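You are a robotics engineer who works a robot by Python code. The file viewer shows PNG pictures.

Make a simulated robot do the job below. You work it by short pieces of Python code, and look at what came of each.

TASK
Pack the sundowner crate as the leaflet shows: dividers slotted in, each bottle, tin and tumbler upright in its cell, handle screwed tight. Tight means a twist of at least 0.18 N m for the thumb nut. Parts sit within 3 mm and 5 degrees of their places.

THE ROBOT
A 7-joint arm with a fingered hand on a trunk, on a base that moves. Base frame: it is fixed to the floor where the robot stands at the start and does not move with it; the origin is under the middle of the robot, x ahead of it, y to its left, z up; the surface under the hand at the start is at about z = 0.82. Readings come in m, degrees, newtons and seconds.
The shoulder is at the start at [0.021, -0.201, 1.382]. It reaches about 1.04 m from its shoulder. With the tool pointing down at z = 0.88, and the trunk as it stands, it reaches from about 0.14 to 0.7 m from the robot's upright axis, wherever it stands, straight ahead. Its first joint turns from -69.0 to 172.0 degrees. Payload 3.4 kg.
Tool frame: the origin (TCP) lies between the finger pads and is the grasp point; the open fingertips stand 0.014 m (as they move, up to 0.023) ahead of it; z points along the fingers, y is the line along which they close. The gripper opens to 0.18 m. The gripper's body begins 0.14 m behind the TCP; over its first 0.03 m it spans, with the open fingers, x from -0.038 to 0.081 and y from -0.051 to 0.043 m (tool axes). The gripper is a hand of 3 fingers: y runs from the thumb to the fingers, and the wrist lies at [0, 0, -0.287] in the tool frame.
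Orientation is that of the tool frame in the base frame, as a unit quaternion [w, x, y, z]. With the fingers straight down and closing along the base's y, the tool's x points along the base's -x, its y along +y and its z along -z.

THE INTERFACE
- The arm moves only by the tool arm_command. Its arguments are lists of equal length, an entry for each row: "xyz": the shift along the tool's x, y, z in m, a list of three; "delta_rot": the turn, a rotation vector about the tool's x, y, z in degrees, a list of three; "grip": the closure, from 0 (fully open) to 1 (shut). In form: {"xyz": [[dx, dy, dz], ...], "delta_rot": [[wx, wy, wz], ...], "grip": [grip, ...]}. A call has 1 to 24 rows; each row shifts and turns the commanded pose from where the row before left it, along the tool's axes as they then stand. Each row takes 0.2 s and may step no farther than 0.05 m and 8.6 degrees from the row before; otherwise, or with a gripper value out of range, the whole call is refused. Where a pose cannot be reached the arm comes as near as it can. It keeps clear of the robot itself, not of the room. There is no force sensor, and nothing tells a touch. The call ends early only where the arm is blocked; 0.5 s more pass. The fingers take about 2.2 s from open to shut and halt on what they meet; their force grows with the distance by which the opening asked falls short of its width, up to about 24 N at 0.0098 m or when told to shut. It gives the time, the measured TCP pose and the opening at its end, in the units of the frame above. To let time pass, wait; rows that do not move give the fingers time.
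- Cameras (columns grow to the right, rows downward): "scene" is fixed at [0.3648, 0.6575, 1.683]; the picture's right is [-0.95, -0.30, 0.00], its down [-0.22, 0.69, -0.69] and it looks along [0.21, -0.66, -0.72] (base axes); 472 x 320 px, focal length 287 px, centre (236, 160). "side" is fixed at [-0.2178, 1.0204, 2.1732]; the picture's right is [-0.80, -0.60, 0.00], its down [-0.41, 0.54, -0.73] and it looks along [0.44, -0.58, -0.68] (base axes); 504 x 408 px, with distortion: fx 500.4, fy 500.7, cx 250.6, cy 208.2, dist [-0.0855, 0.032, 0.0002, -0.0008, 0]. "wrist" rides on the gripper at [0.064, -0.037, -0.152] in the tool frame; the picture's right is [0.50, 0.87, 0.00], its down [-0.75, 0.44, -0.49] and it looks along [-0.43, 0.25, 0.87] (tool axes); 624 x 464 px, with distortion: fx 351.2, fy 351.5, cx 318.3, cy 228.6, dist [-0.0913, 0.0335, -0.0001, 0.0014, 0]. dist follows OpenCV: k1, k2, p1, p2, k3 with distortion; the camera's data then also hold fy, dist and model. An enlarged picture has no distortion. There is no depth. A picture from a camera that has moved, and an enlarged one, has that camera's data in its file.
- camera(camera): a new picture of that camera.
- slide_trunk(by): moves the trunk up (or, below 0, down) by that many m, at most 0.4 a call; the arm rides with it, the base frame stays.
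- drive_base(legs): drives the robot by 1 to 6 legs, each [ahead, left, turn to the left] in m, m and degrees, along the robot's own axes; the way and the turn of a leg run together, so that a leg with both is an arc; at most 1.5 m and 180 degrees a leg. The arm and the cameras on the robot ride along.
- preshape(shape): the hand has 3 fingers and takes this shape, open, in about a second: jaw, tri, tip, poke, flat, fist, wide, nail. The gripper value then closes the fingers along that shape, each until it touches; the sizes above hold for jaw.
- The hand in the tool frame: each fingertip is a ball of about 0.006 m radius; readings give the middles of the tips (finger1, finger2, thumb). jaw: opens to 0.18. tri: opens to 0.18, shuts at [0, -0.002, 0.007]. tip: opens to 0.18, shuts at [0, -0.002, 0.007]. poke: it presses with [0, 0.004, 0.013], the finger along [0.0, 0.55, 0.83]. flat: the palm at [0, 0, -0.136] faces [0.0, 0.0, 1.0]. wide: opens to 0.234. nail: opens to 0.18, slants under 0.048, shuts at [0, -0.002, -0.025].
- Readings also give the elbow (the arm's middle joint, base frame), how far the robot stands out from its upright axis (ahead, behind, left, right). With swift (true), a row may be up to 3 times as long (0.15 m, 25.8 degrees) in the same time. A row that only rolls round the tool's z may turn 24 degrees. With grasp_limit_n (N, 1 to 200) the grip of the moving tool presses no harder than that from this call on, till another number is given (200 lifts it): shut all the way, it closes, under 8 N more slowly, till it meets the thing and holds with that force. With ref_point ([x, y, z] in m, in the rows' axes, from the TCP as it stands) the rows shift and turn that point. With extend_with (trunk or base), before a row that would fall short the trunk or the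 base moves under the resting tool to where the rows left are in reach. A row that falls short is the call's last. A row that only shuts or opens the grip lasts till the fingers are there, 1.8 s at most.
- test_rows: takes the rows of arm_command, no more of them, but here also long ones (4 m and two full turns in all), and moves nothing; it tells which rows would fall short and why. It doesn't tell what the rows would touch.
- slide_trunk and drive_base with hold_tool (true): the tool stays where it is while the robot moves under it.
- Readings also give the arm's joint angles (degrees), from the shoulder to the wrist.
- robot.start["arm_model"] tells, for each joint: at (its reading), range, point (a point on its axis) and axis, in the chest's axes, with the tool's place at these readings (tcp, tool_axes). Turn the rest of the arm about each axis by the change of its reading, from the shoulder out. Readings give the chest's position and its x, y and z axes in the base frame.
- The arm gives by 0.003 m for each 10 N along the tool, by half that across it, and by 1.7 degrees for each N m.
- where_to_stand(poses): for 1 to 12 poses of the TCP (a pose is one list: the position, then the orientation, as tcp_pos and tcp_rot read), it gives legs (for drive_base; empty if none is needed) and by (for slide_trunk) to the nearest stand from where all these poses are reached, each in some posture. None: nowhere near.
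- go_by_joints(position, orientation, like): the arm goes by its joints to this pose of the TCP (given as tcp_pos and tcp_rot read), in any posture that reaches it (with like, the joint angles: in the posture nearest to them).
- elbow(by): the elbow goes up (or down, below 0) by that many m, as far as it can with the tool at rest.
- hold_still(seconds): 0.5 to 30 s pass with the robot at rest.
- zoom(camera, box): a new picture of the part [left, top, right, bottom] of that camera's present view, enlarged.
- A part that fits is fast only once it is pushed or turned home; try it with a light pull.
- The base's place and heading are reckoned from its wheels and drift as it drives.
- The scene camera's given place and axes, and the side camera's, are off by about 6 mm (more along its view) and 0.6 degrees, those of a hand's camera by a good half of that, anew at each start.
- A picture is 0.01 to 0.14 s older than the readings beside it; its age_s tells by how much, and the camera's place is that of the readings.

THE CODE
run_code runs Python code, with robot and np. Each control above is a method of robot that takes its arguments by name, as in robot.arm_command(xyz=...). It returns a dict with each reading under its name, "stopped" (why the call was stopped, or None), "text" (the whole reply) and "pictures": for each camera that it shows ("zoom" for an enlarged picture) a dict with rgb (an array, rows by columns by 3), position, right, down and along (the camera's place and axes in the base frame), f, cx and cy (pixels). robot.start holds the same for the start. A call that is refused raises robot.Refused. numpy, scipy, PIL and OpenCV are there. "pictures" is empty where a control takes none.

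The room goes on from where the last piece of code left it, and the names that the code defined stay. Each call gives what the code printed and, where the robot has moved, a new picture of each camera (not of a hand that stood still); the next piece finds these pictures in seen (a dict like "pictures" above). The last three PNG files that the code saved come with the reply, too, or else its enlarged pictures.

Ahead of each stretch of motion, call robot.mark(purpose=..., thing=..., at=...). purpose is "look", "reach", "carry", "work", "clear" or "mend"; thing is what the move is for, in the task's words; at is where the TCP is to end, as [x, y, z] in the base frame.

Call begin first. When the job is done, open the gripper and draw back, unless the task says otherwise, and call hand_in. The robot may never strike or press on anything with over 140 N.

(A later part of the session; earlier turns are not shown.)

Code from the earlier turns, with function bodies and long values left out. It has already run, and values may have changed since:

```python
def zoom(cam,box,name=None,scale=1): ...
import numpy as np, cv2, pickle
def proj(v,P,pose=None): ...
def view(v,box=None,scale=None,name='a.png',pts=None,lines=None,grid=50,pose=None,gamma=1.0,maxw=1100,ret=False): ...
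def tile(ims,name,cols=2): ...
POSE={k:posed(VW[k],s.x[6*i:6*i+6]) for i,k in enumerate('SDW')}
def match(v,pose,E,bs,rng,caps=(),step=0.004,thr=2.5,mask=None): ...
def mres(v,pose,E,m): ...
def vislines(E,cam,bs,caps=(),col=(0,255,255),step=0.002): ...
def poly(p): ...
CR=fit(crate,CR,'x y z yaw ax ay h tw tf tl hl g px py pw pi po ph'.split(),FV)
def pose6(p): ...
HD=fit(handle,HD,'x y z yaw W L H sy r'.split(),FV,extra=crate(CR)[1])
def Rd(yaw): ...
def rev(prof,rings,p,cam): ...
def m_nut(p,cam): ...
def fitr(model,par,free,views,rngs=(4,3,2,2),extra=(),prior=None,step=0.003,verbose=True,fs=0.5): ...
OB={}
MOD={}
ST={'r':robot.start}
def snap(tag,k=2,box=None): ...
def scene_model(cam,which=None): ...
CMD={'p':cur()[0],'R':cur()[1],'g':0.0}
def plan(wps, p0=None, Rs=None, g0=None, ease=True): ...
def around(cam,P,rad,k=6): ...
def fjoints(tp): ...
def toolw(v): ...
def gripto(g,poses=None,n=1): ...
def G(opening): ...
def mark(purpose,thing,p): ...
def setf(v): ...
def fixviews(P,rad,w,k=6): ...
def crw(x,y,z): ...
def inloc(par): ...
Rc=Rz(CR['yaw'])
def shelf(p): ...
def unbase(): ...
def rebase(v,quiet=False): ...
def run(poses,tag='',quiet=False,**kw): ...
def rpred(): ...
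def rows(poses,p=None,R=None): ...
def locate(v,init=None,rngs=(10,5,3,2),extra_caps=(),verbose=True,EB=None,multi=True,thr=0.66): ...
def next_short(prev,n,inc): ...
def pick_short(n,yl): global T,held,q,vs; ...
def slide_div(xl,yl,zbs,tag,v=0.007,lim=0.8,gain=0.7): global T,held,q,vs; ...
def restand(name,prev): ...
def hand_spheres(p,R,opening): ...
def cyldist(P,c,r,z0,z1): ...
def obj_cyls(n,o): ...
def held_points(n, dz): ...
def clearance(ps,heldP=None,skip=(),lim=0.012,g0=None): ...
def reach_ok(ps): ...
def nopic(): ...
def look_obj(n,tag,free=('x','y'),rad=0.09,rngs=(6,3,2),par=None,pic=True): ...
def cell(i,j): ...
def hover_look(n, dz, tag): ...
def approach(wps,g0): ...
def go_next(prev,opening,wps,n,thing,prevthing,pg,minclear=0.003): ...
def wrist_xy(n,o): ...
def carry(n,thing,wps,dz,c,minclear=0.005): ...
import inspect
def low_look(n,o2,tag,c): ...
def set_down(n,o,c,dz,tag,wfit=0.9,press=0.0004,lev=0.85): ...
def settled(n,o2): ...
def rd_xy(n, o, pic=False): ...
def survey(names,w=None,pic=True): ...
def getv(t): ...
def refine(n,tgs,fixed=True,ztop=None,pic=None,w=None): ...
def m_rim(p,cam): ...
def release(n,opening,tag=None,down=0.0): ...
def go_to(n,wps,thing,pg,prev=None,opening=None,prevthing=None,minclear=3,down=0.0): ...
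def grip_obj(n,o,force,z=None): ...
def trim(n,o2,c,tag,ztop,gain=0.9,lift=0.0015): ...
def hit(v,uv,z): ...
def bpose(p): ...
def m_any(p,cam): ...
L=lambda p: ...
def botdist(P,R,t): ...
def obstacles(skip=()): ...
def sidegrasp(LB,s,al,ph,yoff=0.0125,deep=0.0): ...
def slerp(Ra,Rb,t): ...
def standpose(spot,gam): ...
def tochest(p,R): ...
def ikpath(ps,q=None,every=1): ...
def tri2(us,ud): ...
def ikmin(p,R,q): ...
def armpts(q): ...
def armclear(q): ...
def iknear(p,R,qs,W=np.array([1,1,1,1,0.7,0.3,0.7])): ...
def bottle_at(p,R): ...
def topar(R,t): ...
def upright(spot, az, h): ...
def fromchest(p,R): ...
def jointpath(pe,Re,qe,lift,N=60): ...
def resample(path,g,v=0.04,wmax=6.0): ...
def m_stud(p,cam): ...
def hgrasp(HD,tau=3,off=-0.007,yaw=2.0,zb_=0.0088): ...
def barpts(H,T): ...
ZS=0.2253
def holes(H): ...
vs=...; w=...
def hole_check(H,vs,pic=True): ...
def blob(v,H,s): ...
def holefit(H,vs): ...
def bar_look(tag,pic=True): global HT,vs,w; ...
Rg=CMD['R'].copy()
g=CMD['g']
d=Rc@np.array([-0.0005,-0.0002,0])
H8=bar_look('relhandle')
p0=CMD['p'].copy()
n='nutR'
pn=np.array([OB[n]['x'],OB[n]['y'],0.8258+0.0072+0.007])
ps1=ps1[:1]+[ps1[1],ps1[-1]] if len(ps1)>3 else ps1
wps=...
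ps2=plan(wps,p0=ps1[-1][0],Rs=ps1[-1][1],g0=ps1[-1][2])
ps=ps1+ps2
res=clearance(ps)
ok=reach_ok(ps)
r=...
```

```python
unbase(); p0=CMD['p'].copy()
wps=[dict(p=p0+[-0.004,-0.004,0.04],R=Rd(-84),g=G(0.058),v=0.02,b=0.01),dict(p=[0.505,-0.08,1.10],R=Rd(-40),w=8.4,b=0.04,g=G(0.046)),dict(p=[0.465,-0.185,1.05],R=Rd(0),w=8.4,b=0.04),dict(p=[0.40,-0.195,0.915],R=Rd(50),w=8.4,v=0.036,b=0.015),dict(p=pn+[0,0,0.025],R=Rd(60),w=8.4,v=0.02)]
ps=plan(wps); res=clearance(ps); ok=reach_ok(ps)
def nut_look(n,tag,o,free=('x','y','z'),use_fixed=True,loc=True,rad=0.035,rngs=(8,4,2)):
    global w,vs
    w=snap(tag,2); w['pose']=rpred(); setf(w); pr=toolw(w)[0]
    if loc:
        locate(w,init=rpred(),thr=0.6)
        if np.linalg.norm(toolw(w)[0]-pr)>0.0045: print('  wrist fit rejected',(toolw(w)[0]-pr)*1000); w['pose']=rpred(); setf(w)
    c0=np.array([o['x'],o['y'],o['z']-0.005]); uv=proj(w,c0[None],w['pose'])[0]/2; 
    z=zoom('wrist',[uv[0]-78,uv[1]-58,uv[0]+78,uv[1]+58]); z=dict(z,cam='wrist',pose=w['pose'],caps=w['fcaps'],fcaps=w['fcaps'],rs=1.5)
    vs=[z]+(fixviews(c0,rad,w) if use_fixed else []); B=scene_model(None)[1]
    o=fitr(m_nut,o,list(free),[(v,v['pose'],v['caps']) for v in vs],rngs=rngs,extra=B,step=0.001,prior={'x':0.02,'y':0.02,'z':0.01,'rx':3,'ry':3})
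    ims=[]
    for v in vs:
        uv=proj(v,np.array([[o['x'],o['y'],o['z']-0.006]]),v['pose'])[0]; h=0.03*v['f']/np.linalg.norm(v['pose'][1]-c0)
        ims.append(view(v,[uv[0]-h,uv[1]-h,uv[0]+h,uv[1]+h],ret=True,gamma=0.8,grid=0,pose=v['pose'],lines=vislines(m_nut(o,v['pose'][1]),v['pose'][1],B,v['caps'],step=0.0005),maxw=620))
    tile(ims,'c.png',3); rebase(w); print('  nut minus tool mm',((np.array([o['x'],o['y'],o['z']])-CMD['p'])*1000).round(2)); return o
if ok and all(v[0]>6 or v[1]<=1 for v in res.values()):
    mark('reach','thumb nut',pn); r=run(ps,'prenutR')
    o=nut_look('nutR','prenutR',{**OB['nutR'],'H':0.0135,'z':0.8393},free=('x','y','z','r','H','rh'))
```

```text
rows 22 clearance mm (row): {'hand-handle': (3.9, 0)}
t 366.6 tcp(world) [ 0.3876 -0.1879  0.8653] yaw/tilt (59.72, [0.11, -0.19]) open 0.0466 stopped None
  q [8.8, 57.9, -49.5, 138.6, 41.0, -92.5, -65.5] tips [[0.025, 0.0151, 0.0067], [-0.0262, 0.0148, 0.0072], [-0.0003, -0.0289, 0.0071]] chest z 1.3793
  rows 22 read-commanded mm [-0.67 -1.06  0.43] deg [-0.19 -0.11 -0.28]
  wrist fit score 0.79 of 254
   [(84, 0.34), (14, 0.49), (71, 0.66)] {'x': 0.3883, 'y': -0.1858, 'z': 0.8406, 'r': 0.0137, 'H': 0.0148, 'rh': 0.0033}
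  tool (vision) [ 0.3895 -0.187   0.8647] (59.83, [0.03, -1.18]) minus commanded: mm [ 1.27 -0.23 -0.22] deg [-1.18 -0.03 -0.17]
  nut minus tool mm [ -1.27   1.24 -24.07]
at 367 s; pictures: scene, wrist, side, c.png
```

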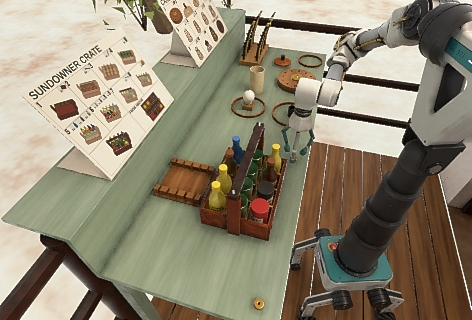

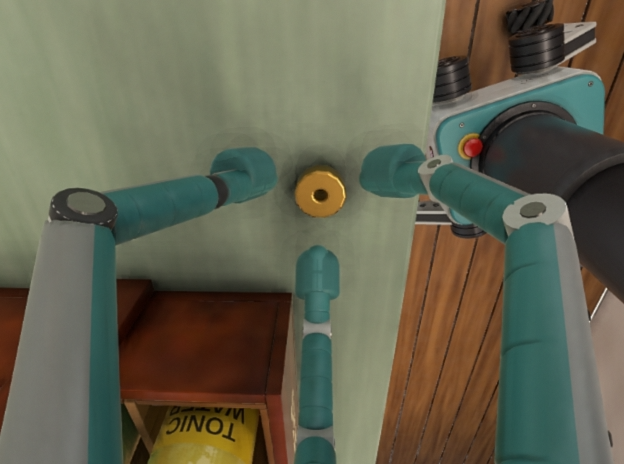

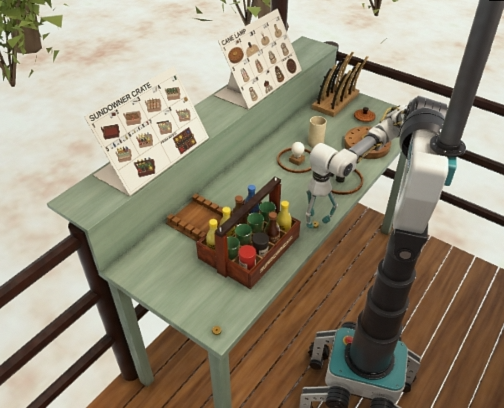

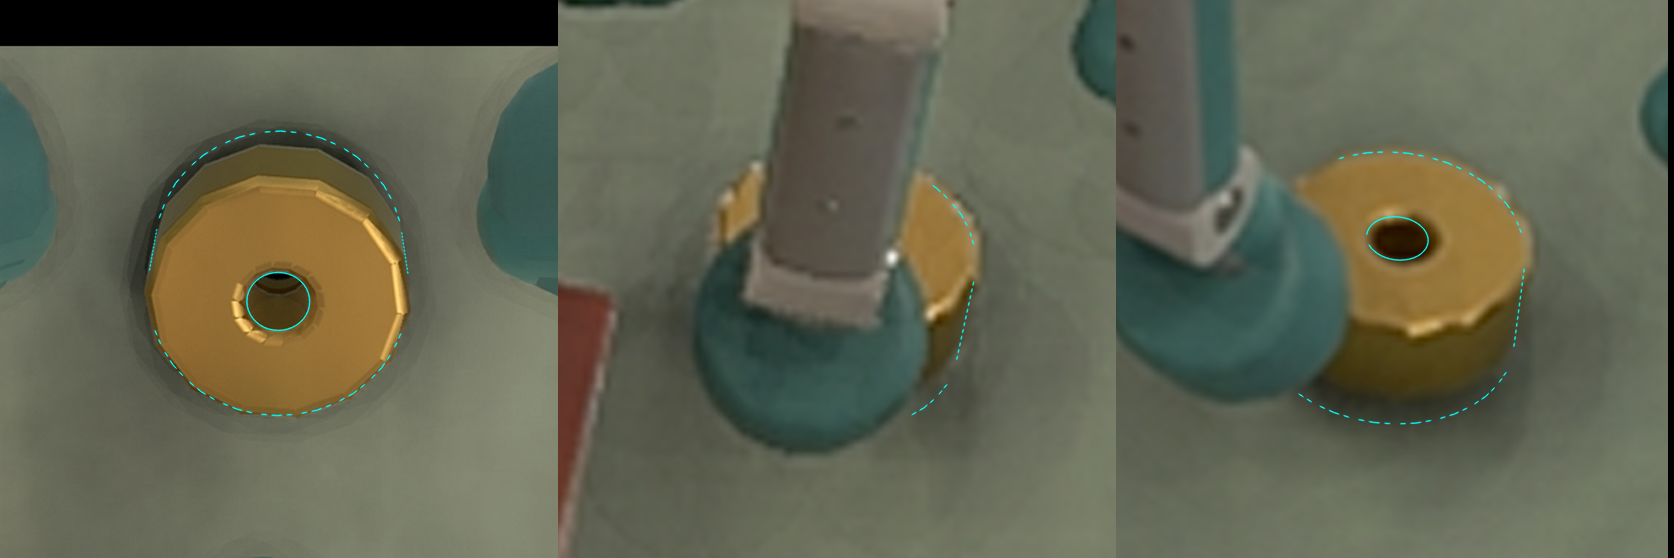

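```python
ims=[]; P0=np.array([o['x'],o['y'],0.834]); VN=[]
for t in['prehandle','griphandle','prelying','griplying','attumB','fixB','downtumB']:
    v=getv(t); uv=proj(v,P0[None],v['pose'])[0]; h=0.026*v['f']/np.linalg.norm(v['pose'][1]-P0)*1.15; d=v['pose'][1]-P0
    print(t,'elevation',round(float(np.degrees(np.arctan2(d[2],np.hypot(*d[:2]))))),v.get('score'))
    ims.append(view(v,[uv[0]-h,uv[1]-h,uv[0]+h,uv[1]+h],ret=True,gamma=0.7,grid=0,maxw=450)); VN.append(v)
PL=np.array([OB['nutL']['x'],OB['nutL']['y'],0.834]); VL=[]
for cam,key in(('scene','S'),('side','D')):
    v=around(cam,PL,0.03,6); v['pose']=POSE[key]; v['caps']=[]; VL.append(v); uv=proj(v,PL[None],v['pose'])[0]; h=0.026*v['f']/np.linalg.norm(v['pose'][1]-PL)*1.15
    ims.append(view(v,[uv[0]-h,uv[1]-h,uv[0]+h,uv[1]+h],ret=True,gamma=0.7,grid=0,maxw=450))
tile(ims,'c.png',5)
```

```text
prehandle elevation 34 0.7466706864485406
griphandle elevation 27 0.5615472403574752
prelying elevation 36 0.6495368417359267
griplying elevation 29 None
attumB elevation 77 0.6232552161050126
fixB elevation 54 0.8161625265990604
downtumB elevation 54 0.668220534168779
at 367 s; pictures: none, as the robot has not moved
```

```python
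tile(ims,'c.png',3)
```

```text
at 367 s; pictures: c.png
```

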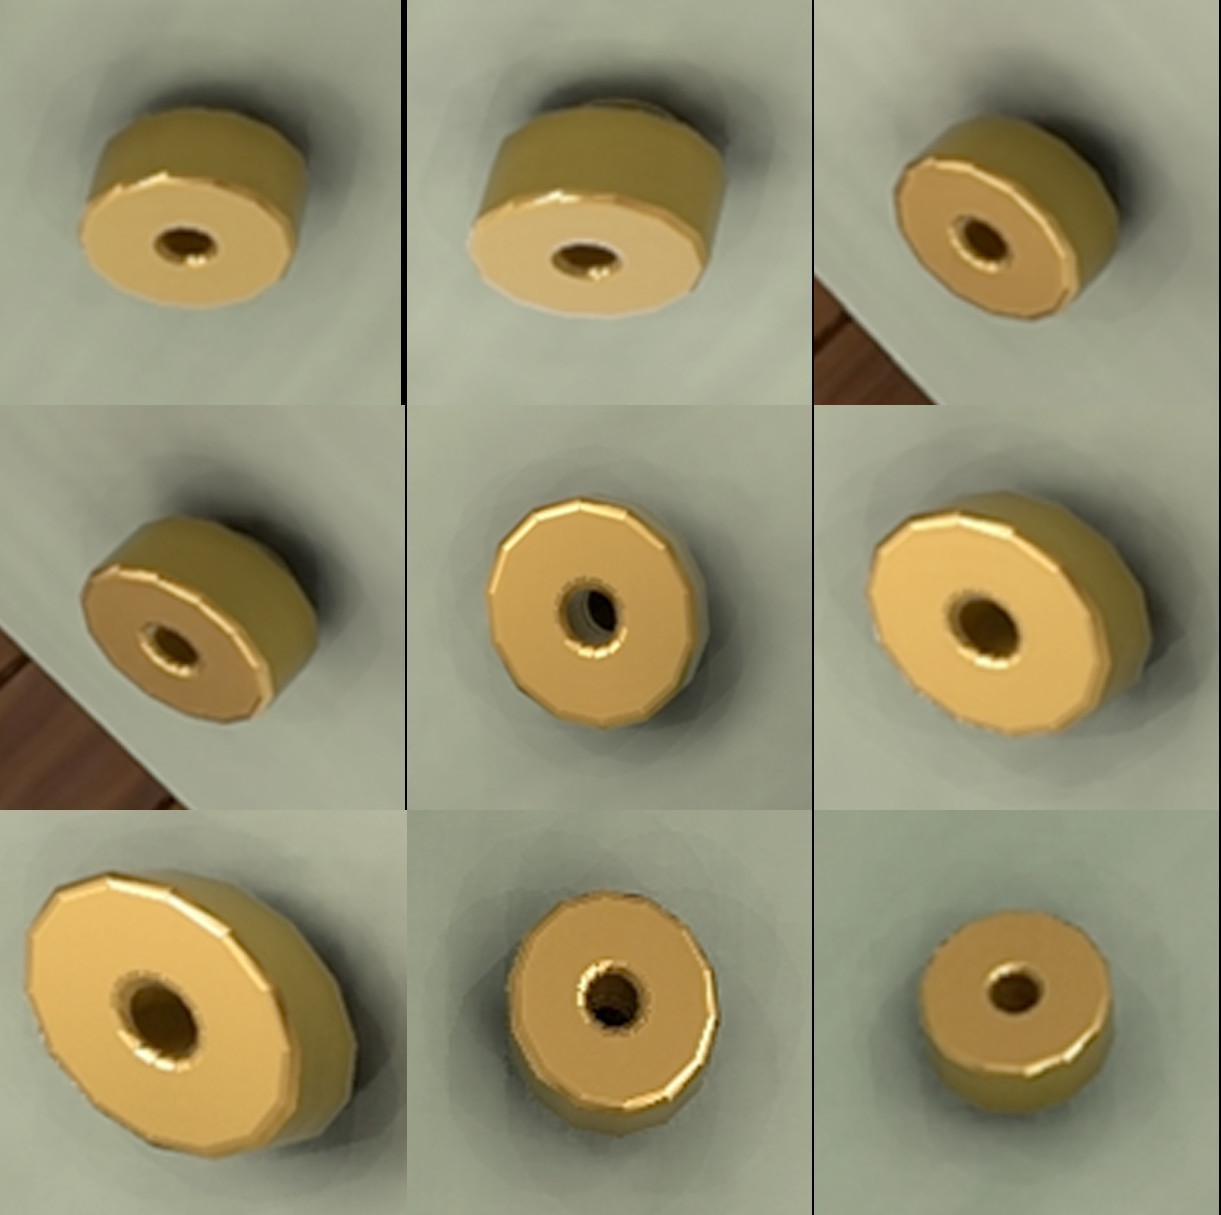

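```python
def m_nut(p,cam): return rev([((p['r'],-p['H']+0.001),(p['r'],-0.002))],[(p['r']-0.0002,-0.0008,'far'),(p['r'],-p['H'],'near'),(p['rh'],-0.0008,'near')],p,cam)
MOD['nutR']=MOD['nutL']=m_nut
use=[VN[i] for i in(0,2,5,6)]+[vs[2]]
for v in use: v['caps']=v.get('fcaps',[])
N0=fitr(m_nut,{**o,'H':0.0115,'z':0.841,'r':0.0139},['x','y','z','r','H','rh'],[(v,v['pose'],v['caps']) for v in use],rngs=(5,3,2),step=0.001,prior={'x':0.02,'y':0.02,'z':0.01})
NL=fitr(m_nut,{**N0,'x':OB['nutL']['x'],'y':OB['nutL']['y']+0.001},['x','y','z'],[(v,v['pose'],[]) for v in VL],rngs=(6,4,2),step=0.001,prior={'x':0.02,'y':0.02,'z':0.01})
ims=[]
for v,oo in [(v,N0) for v in use+[VN[1]]]+[(v,NL) for v in VL]:
    P0=np.array([oo['x'],oo['y'],0.835]); uv=proj(v,P0[None],v['pose'])[0]; h=0.026*v['f']/np.linalg.norm(v['pose'][1]-P0)*1.1
    ims.append(view(v,[uv[0]-h,uv[1]-h,uv[0]+h,uv[1]+h],ret=True,gamma=0.7,grid=0,maxw=450,pose=v['pose'],lines=vislines(m_nut(oo,v['pose'][1]),v['pose'][1],[],[],step=0.0005)))
tile(ims,'c.png',4)
```

```text
[(58, 0.36), (32, 0.62), (58, 0.48), (58, 0.28), (42, 0.31)] {'x': 0.3883, 'y': -0.1863, 'z': 0.8409, 'r': 0.0135, 'H': 0.0111, 'rh': 0.0037}
   [(55, 0.39), (58, 0.26)] {'x': 0.3874, 'y': 0.3937, 'z': 0.8404}
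at 367 s; pictures: c.png
```

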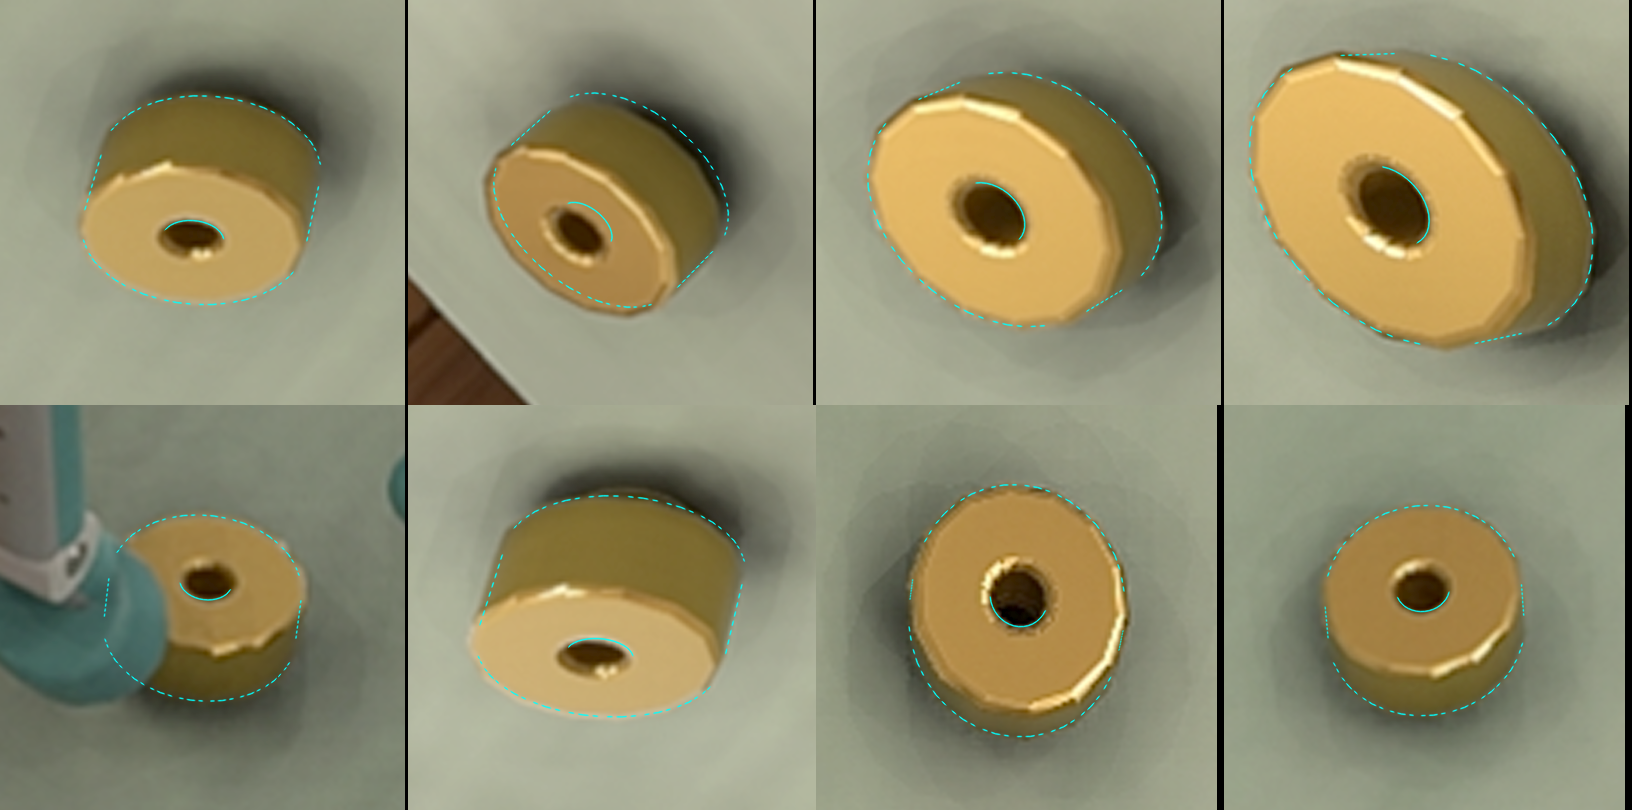

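```python
N0.update(z=0.8407,r=0.0136,H=0.011,rh=0.0036); OB['nutR']={**N0,'name':'nutR'}; OB['nutL']={**N0,'x':NL['x'],'y':NL['y'],'name':'nutL'}
o=nut_look('nutR','prenutR2',OB['nutR'],free=('x','y'),use_fixed=False,loc=False)
p0=CMD['p'].copy(); Rg=CMD['R'].copy(); pg=np.array([o['x'],o['y'],0.8413]); assert np.linalg.norm((pg-p0)[:2])<0.004
ps=[(np.array([pg[0],pg[1],p0[2]+(pg[2]-p0[2])*t]),Rg,G(0.044)) for t in(0.2,0.55,0.85,1,1)]; ps+=gripto(1.0,ps)
mark('reach','thumb nut',pg); r=run(ps,'gripnutR',grasp_limit_n=10); OB['nutR']['held']=True
o=nut_look('nutR','gripnutR',o,free=('x','y','z'),use_fixed=True,loc=False)
```

```text
[(51, 0.93)] {'x': 0.387, 'y': -0.1855}
  tool (vision) [ 0.3876 -0.1879  0.8653] (59.72, [0.11, -0.19]) minus commanded: mm [-0.66 -1.06  0.43] deg [-0.19 -0.11 -0.28]
  nut minus tool mm [ -0.62   2.39 -24.63]
t 369.1 tcp(world) [ 0.3874 -0.1852  0.84  ] yaw/tilt (59.72, [0.05, -0.09]) open 0.0241 stopped None
  q [7.8, 56.4, -51.3, 135.5, 38.1, -90.2, -66.3] tips [[0.0149, 0.0093, 0.007], [-0.0136, 0.0079, 0.007], [0.0011, -0.0162, 0.0056]] chest z 1.3793
  rows 6 read-commanded mm [-0.22 -0.75 -0.84] deg [-0.09 -0.05 -0.28]
   [(29, 0.68), (1, 0.37), (24, 0.37)] {'x': 0.3874, 'y': -0.187, 'z': 0.8418}
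  tool (vision) [ 0.3874 -0.1852  0.84  ] (59.72, [0.06, -0.09]) minus commanded: mm [-0.22 -0.75 -0.84] deg [-0.09 -0.05 -0.28]
  nut minus tool mm [-0.05 -1.82  1.75]
at 369 s; pictures: scene, wrist, side, c.png
```

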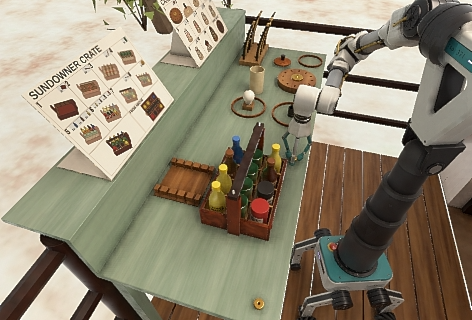

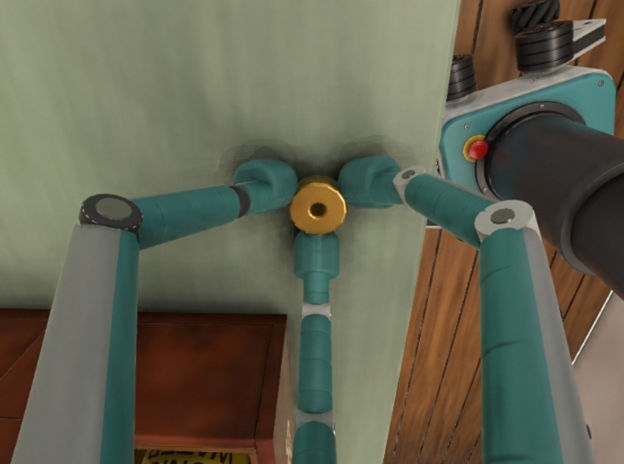

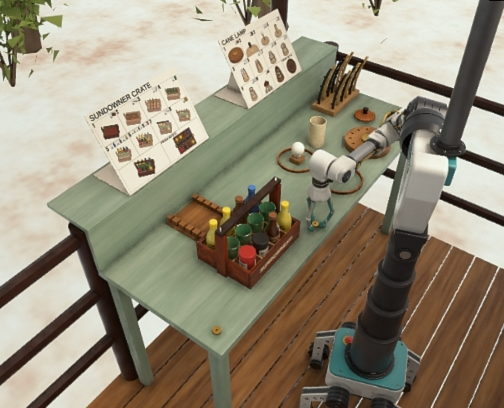

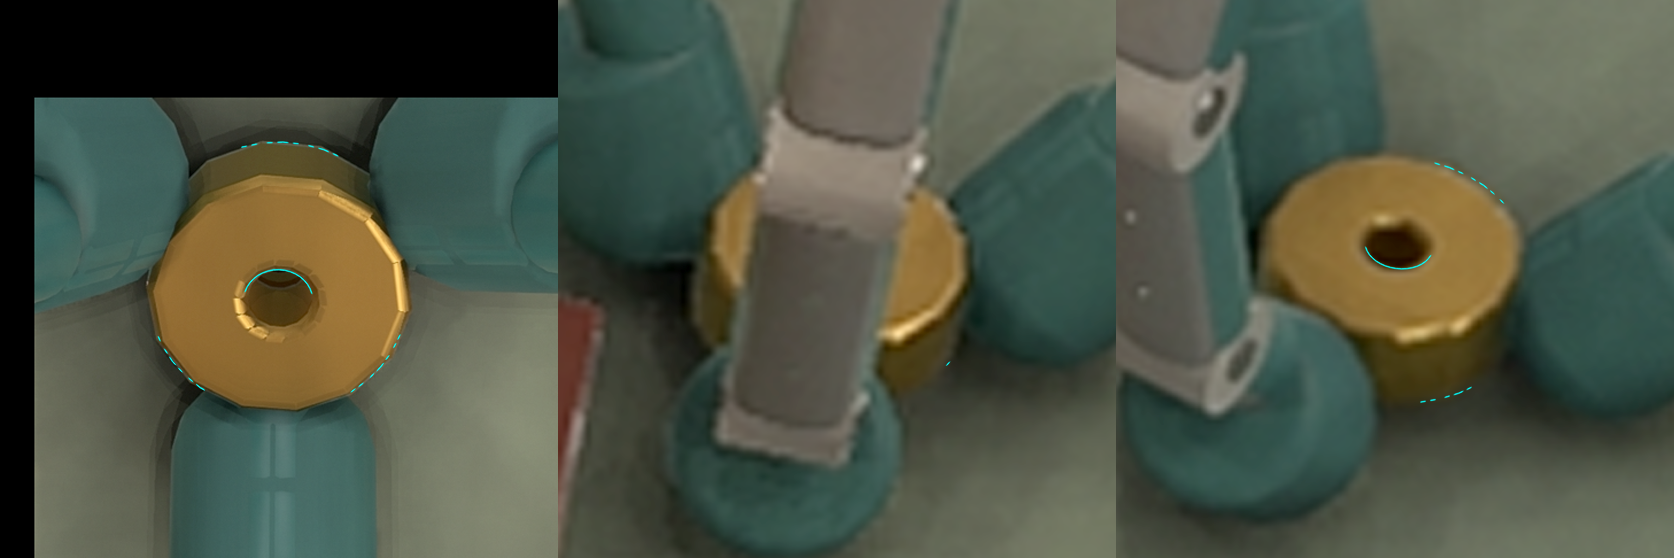

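```python
SR=crw(0.00004,-0.15394,ZS); SL=crw(0,0.15397,ZS)
unbase(); p0=CMD['p'].copy(); ph=SR+[0,0.0008,0.015+0.004]
wps=[dict(p=p0+[0.001,0,0.018],v=0.008,b=0.006),dict(p=[0.415,-0.20,0.91],R=Rd(75),w=8.4,v=0.035,b=0.025),dict(p=[0.485,-0.205,1.02],R=Rd(110),w=8.4,v=0.035,b=0.035),dict(p=[0.515,-0.135,1.095],R=Rd(143),w=8.4,v=0.035,b=0.02),dict(p=ph+[0,0,0.016],R=Rd(150),w=8.4,v=0.02,b=0.006),dict(p=ph,v=0.007)]
ps=plan(wps); ST['heldopen']=0.026; HPn=np.array([[0.014*np.cos(a),0.014*np.sin(a),z] for a in np.linspace(0,6.28,12) for z in(-0.001,0.011)]+[[0,0,0.0145]])
res=clearance(ps,HPn); ok=reach_ok(ps)
if ok and all(v[0]>2.5 or v[1]<=1 for v in res.values()):
    mark('carry','thumb nut',SR+[0,0,0.015]); r=run(ps,'hovernutR'); print(r["joints allow a turn about the tool's z of"])
    o=nut_look('nutR','hovernutR',{**o,'x':ph[0],'y':ph[1]-0.001,'z':ph[2]},free=('x','y','z'))
```

```text
rows 17 clearance mm (row): {'part-post-1': (5.6, 16), 'hand-table': (2.9, 0), 'part-table': (1.6, 0)}
t 373.0 tcp(world) [ 0.5234 -0.1075  1.0698] yaw/tilt (149.81, [0.19, -0.16]) open 0.0234 stopped None
  q [66.3, 54.5, -67.3, 129.2, 80.8, -101.1, -149.0] tips [[0.0155, 0.0105, 0.0075], [-0.0125, 0.0078, 0.0064], [0.0011, -0.0162, 0.0056]] chest z 1.38
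  rows 17 read-commanded mm [-0.12 -0.51 -0.28] deg [-0.16 -0.19 -0.19]
[320.0, -20.0]
  wrist fit score 0.68 of 737
   [(17, 1.17), (16, 0.19), (26, 0.17)] {'x': 0.525, 'y': -0.1072, 'z': 1.0695}
  tool (vision) [ 0.523  -0.107   1.0699] (149.97, [0.46, -0.45]) minus commanded: mm [-0.48 -0.07 -0.18] deg [-0.45 -0.46 -0.03]
  nut minus tool mm [ 2.04 -0.16 -0.4 ]
at 373 s; pictures: scene, wrist, side, c.png
```

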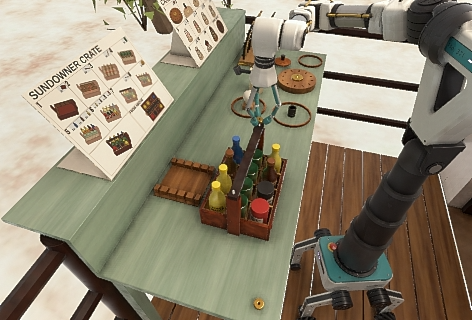

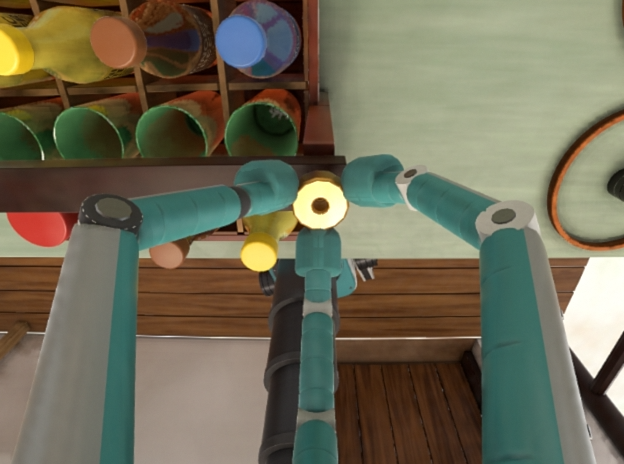

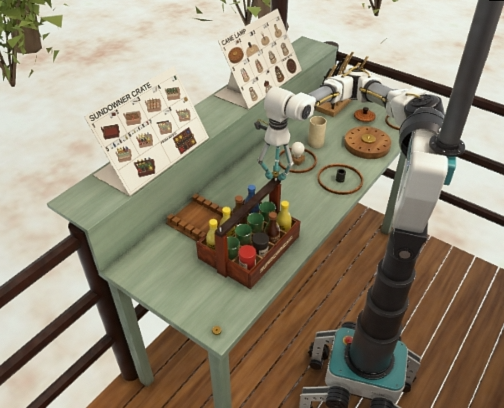

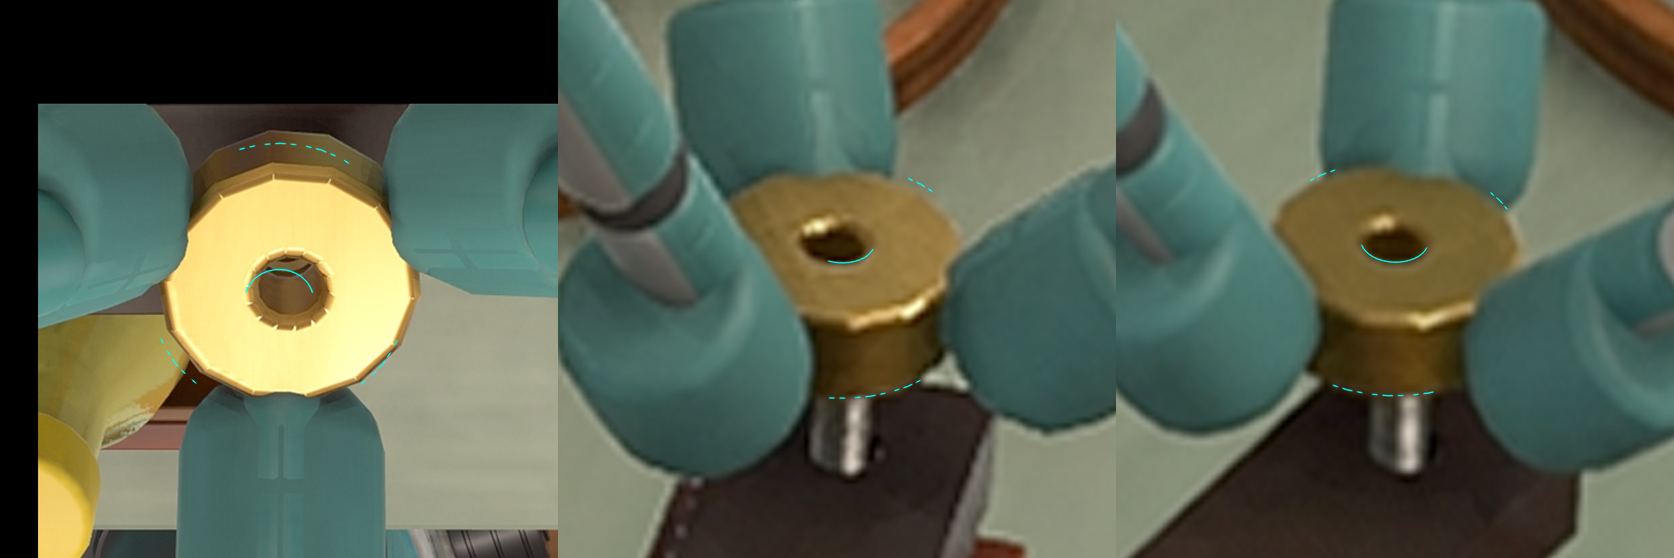

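```python
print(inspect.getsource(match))
def m_n14(p,cam):
    R,t=pose6(dict(yaw=0,**{k:v for k,v in p.items() if k!='yaw'})); c=(cam-t)@R; a0=np.arctan2(c[1],c[0]); E=[]
    a=np.radians(p['yaw'])+np.arange(15)*2*np.pi/14; am=(a[:-1]+a[1:])/2; cs=np.cos(am-a0)
    def ring(r,z,keep):
        P=np.c_[r*np.cos(a),r*np.sin(a),0*a+z]; return [[P[i]+(P[i+1]-P[i])*0.1,P[i]+(P[i+1]-P[i])*0.9] for i in range(14) if keep[i]]
    key=p.get('_k',{}).get(tuple(np.round(cam,4)))
    if key is None: key=(cs<-0.05,cs>0.25)
    E+=ring(p['r'],-p['b'],key[0])+ring(p['r'],-p['H'],key[1])+ring(p['r'],-p['b'],key[1])
    b=a0+np.linspace(-1.2,1.2,9); E+=list(poly(np.c_[p['rh']*np.cos(b),p['rh']*np.sin(b),0*b-p['b']]))
    b=a0+np.pi+np.linspace(-1.2,1.2,9); E+=list(poly(np.c_[p['rh']*np.cos(b),p['rh']*np.sin(b),0*b-p['b']]))
    return np.array(E)@R.T+t
def freeze(p,vs):
    K={}
    for v in vs:
        cam=v['pose'][1]; a0=np.arctan2(cam[1]-p['y'],cam[0]-p['x']); cs=np.cos(np.radians(p['yaw'])+(np.arange(14)+0.5)*2*np.pi/14-a0); K[tuple(np.round(cam,4))]=(cs<-0.05,cs>0.25)
    return {**p,'_k':K}
def thin(w):
    p,R=toolw(w); C=[]
    for tp in w['tips']:
        r=np.hypot(tp[0],tp[1]); u=np.array([tp[0],tp[1],0])/r; b,k,d,t=fjoints(tp); P=lambda x:p+R@(u*x[0]+[0,0,x[1]])
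        m=t+(d-t)*0.3; C+=[(P(t),P(t),0.0045),(P(m+[0.004,0]),P(d),0.0095),(P(d),P(k),0.010),(P(k),P(b),0.011)]
    return C+[(p-R[:,2]*0.16,p-R[:,2]*0.3,0.05)]
def nscore(p,vs):
    s=0
    for v in vs:
        E=m_n14(p,v['pose'][1]); m=match(v,v['pose'],E,[],2*v.get('rs',1),v['caps'],0.0007); s+=(np.abs(mres(v,v['pose'],E,m))<0.6*v.get('rs',1)).sum() if len(m['idx']) else 0
    return s
def nfit(p,vs,free,starts,rngs=(6,4,2),prior=None):
    best=None
    for s in starts:
        q=freeze({**p,**{k:p[k]+x for k,x in s.items()}},vs)
        q=fitr(m_n14,q,list(free),[(v,v['pose'],v['caps']) for v in vs],rngs=rngs,step=0.0007,verbose=False,prior={'x':0.02,'y':0.02,'z':0.01,'rx':5,'ry':5,'yaw':20,**(prior or {})}); sc=nscore(q,vs)
        if best is None or sc>best[0]: best=(sc,q)
    return best
def npic(p,vs,name='c.png'):
    ims=[]
    for v in vs:
        c0=np.array([p['x'],p['y'],p['z']-0.006]); uv=proj(v,c0[None],v['pose'])[0]; h=0.024*v['f']/np.linalg.norm(v['pose'][1]-c0)
        ims.append(view(v,[uv[0]-h,uv[1]-h,uv[0]+h,uv[1]+h],ret=True,gamma=0.9,grid=0,pose=v['pose'],lines=vislines(m_n14(p,v['pose'][1]),v['pose'][1],[],v['caps'],step=0.0004),maxw=700))
    tile(ims,name,3)
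# shape from the nut lying on the table
vt=[dict(getv(t),caps=[]) for t in('prenutR','attumB','downtumB','fixB')]
sh=[]
for v in vt:
    sc,q=nfit({**OB['nutR'],'yaw':0.0,'b':0.0009,'r':0.0139,'rh':0.0034,'rx':0.0,'ry':0.0},[v],('x','y','yaw','r','H','rh'),[{'yaw':a} for a in(0,6.4,12.8,19.3)],rngs=(6,3,2),prior={'r':0.001,'H':0.002,'rh':0.001}); sh.append(q); print(v['tag'],sc,{k:round(q[k],4) for k in('x','y','yaw','r','H','rh')})
ims=[]
for v,q in zip(vt,sh):
    c0=np.array([q['x'],q['y'],q['z']-0.006]); uv=proj(v,c0[None],v['pose'])[0]; h=0.024*v['f']/np.linalg.norm(v['pose'][1]-c0)
    ims.append(view(v,[uv[0]-h,uv[1]-h,uv[0]+h,uv[1]+h],ret=True,gamma=0.9,grid=0,pose=v['pose'],lines=vislines(m_n14(q,v['pose'][1]),v['pose'][1],[],[],step=0.0004),maxw=520))
tile(ims,'d.png',4)
```

```text
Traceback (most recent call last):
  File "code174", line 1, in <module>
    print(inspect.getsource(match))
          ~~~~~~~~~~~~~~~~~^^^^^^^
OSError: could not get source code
at 373 s; pictures: none, as the robot has not moved
```

```python
def m_n14(p,cam):
    R,t=pose6(dict(yaw=0,**{k:v for k,v in p.items() if k!='yaw'})); c=(cam-t)@R; a0=np.arctan2(c[1],c[0]); E=[]
    a=np.radians(p['yaw'])+np.arange(15)*2*np.pi/14; am=(a[:-1]+a[1:])/2; cs=np.cos(am-a0)
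    def ring(r,z,keep):
        P=np.c_[r*np.cos(a),r*np.sin(a),0*a+z]; return [[P[i]+(P[i+1]-P[i])*0.1,P[i]+(P[i+1]-P[i])*0.9] for i in range(14) if keep[i]]
    key=p.get('_k',{}).get(tuple(np.round(cam,4)))
    if key is None: key=(cs<-0.05,cs>0.25)
    E+=ring(p['r'],-p['b'],key[0])+ring(p['r'],-p['H'],key[1])+ring(p['r'],-p['b'],key[1])
    b=a0+np.linspace(-1.2,1.2,9); E+=list(poly(np.c_[p['rh']*np.cos(b),p['rh']*np.sin(b),0*b-p['b']]))
    b=a0+np.pi+np.linspace(-1.2,1.2,9); E+=list(poly(np.c_[p['rh']*np.cos(b),p['rh']*np.sin(b),0*b-p['b']]))
    return np.array(E)@R.T+t
def freeze(p,vs):
    K={}
    for v in vs:
        cam=v['pose'][1]; a0=np.arctan2(cam[1]-p['y'],cam[0]-p['x']); cs=np.cos(np.radians(p['yaw'])+(np.arange(14)+0.5)*2*np.pi/14-a0); K[tuple(np.round(cam,4))]=(cs<-0.05,cs>0.25)
    return {**p,'_k':K}
def thin(w):
    p,R=toolw(w); C=[]
    for tp in w['tips']:
        r=np.hypot(tp[0],tp[1]); u=np.array([tp[0],tp[1],0])/r; b,k,d,t=fjoints(tp); P=lambda x:p+R@(u*x[0]+[0,0,x[1]])
        m=t+(d-t)*0.3; C+=[(P(t),P(m),0.0045),(P(m+[0.004,0]),P(d),0.0095),(P(d),P(k),0.010),(P(k),P(b),0.011)]
    return C
def nscore(p,vs):
    s=0
    for v in vs:
        E=m_n14(p,v['pose'][1]); m=match(v,v['pose'],E,[],2*v.get('rs',1),v['caps'],0.0007); s+=(np.abs(mres(v,v['pose'],E,m))<0.6*v.get('rs',1)).sum() if len(m['idx']) else 0
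    return s
def nfit(p,vs,free,starts,rngs=(6,4,2),prior=None):
    best=None
    for s in starts:
        q=freeze({**p,**{k:p[k]+x for k,x in s.items()}},vs)
        q=fitr(m_n14,q,list(free),[(v,v['pose'],v['caps']) for v in vs],rngs=rngs,step=0.0007,verbose=False,prior={'x':0.02,'y':0.02,'z':0.01,'rx':5,'ry':5,'yaw':20,**(prior or {})}); sc=nscore(q,vs)
        if best is None or sc>best[0]: best=(sc,q)
    return best
def npic(p,vs,name='c.png',maxw=640):
    ims=[]
    for v in vs:
        c0=np.array([p['x'],p['y'],p['z']-0.006]); uv=proj(v,c0[None],v['pose'])[0]; h=0.024*v['f']/np.linalg.norm(v['pose'][1]-c0)
        ims.append(view(v,[uv[0]-h,uv[1]-h,uv[0]+h,uv[1]+h],ret=True,gamma=0.9,grid=0,pose=v['pose'],lines=vislines(m_n14(p,v['pose'][1]),v['pose'][1],[],v['caps'],step=0.0004),maxw=maxw))
    tile(ims,name,3)
vt=[dict(getv(t),caps=[]) for t in('prenutR','attumB','downtumB','fixB')]
sh=[]
for v in vt:
    sc,q=nfit({**OB['nutR'],'yaw':0.0,'b':0.0009,'r':0.0139,'rh':0.0034,'rx':0.0,'ry':0.0},[v],('x','y','yaw','r','H','rh'),[{'yaw':a} for a in(0,6.4,12.8,19.3)],rngs=(6,3,2),prior={'r':0.001,'H':0.002,'rh':0.001}); sh.append(q); print(v['tag'],sc,{k:round(q[k],4) for k in('x','y','yaw','r','H','rh')})
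ims=[]
for v,q in zip(vt,sh):
    c0=np.array([q['x'],q['y'],q['z']-0.006]); uv=proj(v,c0[None],v['pose'])[0]; h=0.024*v['f']/np.linalg.norm(v['pose'][1]-c0)
    ims.append(view(v,[uv[0]-h,uv[1]-h,uv[0]+h,uv[1]+h],ret=True,gamma=0.9,grid=0,pose=v['pose'],lines=vislines(m_n14(q,v['pose'][1]),v['pose'][1],[],[],step=0.0004),maxw=520))
tile(ims,'d.png',4)
```

```text
prenutR 35 {'x': 0.3884, 'y': -0.1858, 'yaw': -3.4858, 'r': 0.0136, 'H': 0.0112, 'rh': 0.0035}
attumB 39 {'x': 0.3884, 'y': -0.1871, 'yaw': -1.9805, 'r': 0.0137, 'H': 0.0124, 'rh': 0.0035}
downtumB 39 {'x': 0.3886, 'y': -0.1865, 'yaw': -0.7546, 'r': 0.0136, 'H': 0.0111, 'rh': 0.0035}
fixB 38 {'x': 0.3886, 'y': -0.1863, 'yaw': 21.8478, 'r': 0.0134, 'H': 0.0111, 'rh': 0.0034}
at 373 s; pictures: d.png
```

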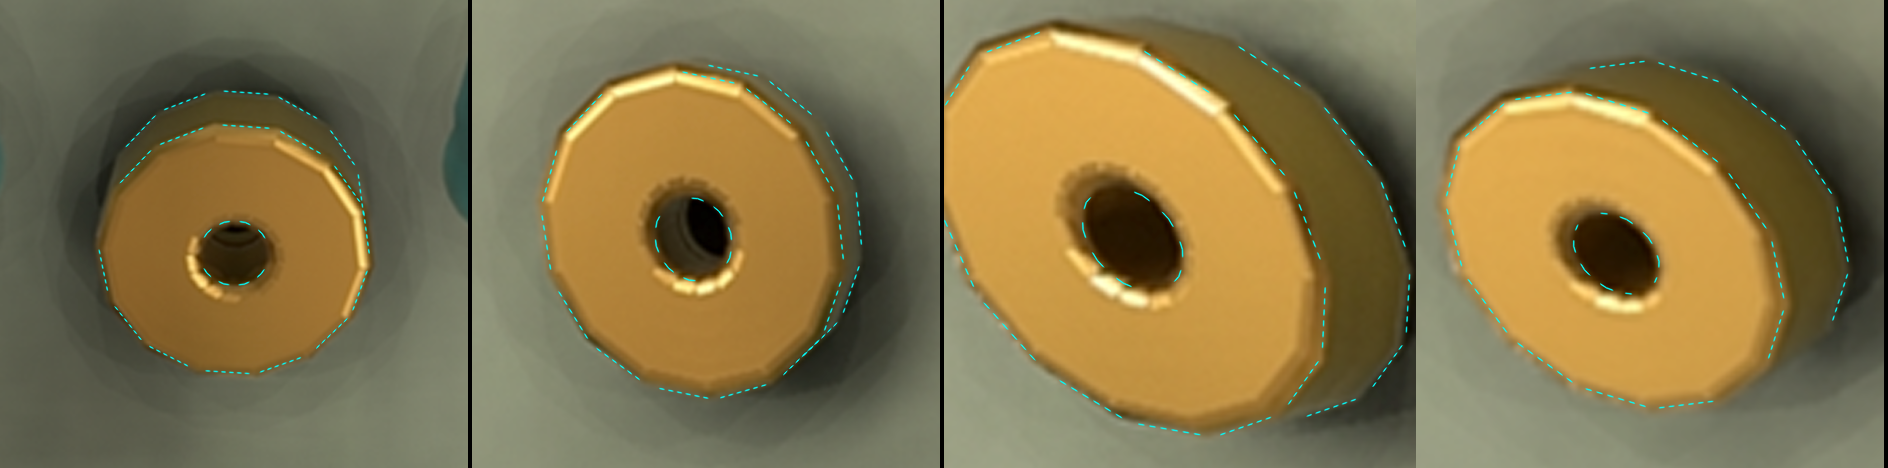

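```python
NS=dict(r=0.0136,H=0.0112,rh=0.0035,b=0.0009)
def loc_(P): return (Rc.T@(np.asarray(P)-crw(0,0,0))*1000)
def nut_fit(o,stud,starts,free=('x','y','z','yaw','rx','ry'),pic=True,prior=None):
    vs[0]['caps']=[]
    for v in vs[1:]: v['caps']=thin(w)
    sc,q=nfit({**o,**NS},vs,free,starts,prior=prior); q.pop('_k')
    R,t=pose6({**q,'yaw':0}); hub=t-R[:,2]*0.015
    print('  score',sc,'top-stud',(Rc.T@(t-stud)*1000).round(2),'hub-stud',(Rc.T@(hub-stud)*1000).round(2),'tilt',round(q['rx'],1),round(q['ry'],1),'phase',round(q['yaw']%(360/14),1),'| nut-tool',((t-CMD['p'])*1000).round(2))
    if pic: npic(q,vs)
    return q
o.update(yaw=0.0,rx=0.0,ry=0.0)
st=[{'yaw':a,'x':0.001,'y':dy,'z':dz_} for a in(0,8.5,17) for dy in(-0.0015,0) for dz_ in(-0.001,0.0005)]
q=nut_fit(o,SR,st)
```

```text
score 83 top-stud [ 2.25 -0.81 16.61] hub-stud [ 2.97 -0.12  1.64] tilt 2.7 -2.7 phase 16.1 | nut-tool [ 2.73 -1.59 -2.26]
at 373 s; pictures: c.png
```

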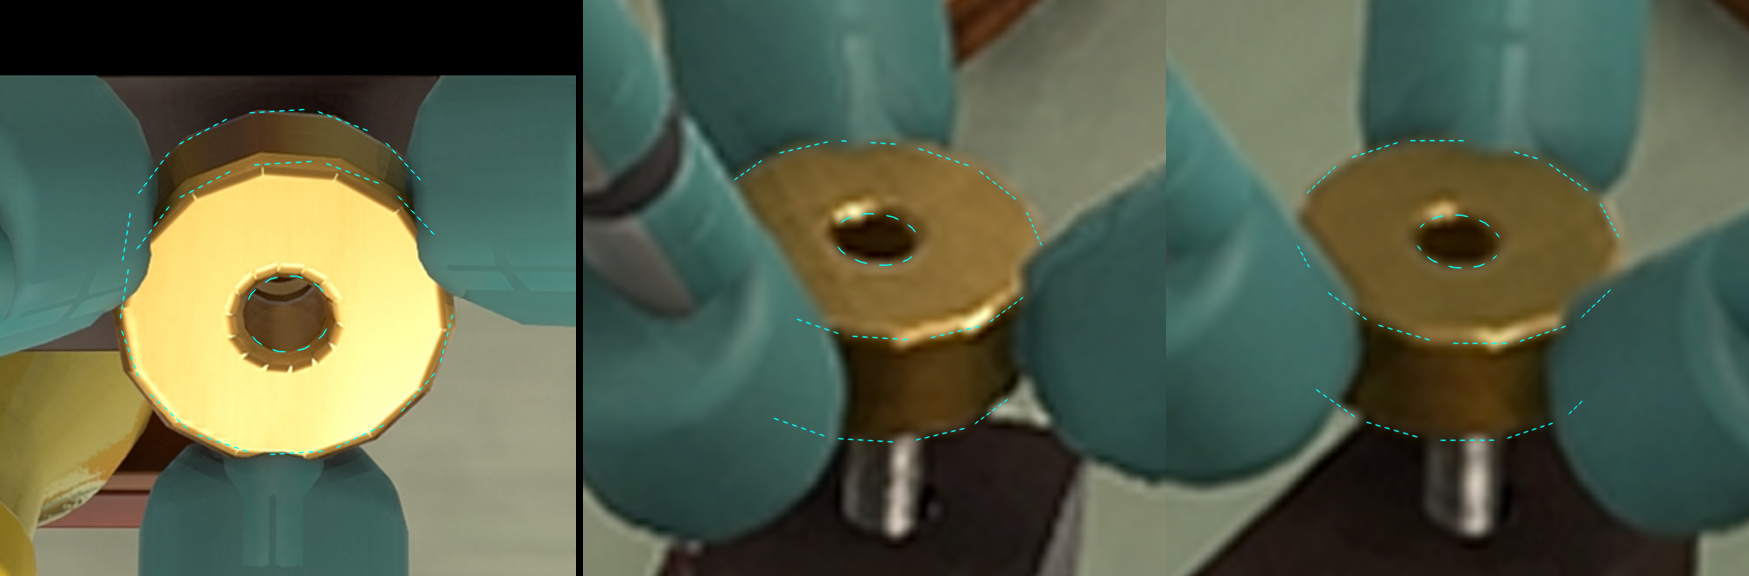

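```python
def rep(q,stud,tag=''):
    R,t=pose6({**q,'yaw':0}); hub=t-R[:,2]*0.015
    print(tag,'top-stud',(Rc.T@(t-stud)*1000).round(2),'hub-stud',(Rc.T@(hub-stud)*1000).round(2),'tilt',round(q['rx'],1),round(q['ry'],1),'phase',round(q['yaw']%(360/14),1))
st=[{'yaw':a,'z':dz_,'x':dz_*0.48} for a in(0,8.5,17) for dz_ in(0,0.002,0.004)]
sc,qw=nfit({**q,'rx':0.0,'ry':0.0},vs[:1],('x','y','z','yaw','rx','ry'),st,rngs=(6,4,2,1.5)); rep(qw,SR,'wrist %d'%sc)
sc,qf=nfit({**q,'rx':0.0,'ry':0.0},vs[1:],('x','y','z','yaw','rx','ry'),[{'yaw':a,'z':dz_,'y':dz_} for a in(0,8.5,17) for dz_ in(-0.001,0,0.001)]); rep(qf,SR,'fixed %d'%sc)
npic(qw,vs,'c.png'); npic(qf,vs,'d.png')
E,B=scene_model(None); view(w,[0,0,1248,560],gamma=0.7,grid=0,pose=w['pose'],lines=vislines(E,w['pose'][1],B,w['caps'],step=0.002),maxw=1700,name='e.png')
```

```text
wrist 42 top-stud [ 3.5  -0.51 18.76] hub-stud [ 3.09 -0.4   3.77] tilt 0.4 1.6 phase 9.9
fixed 58 top-stud [ 2.28 -0.7  16.81] hub-stud [2.74 0.03 1.83] tilt 2.8 -1.7 phase 20.1
at 373 s; pictures: c.png, d.png, e.png
```

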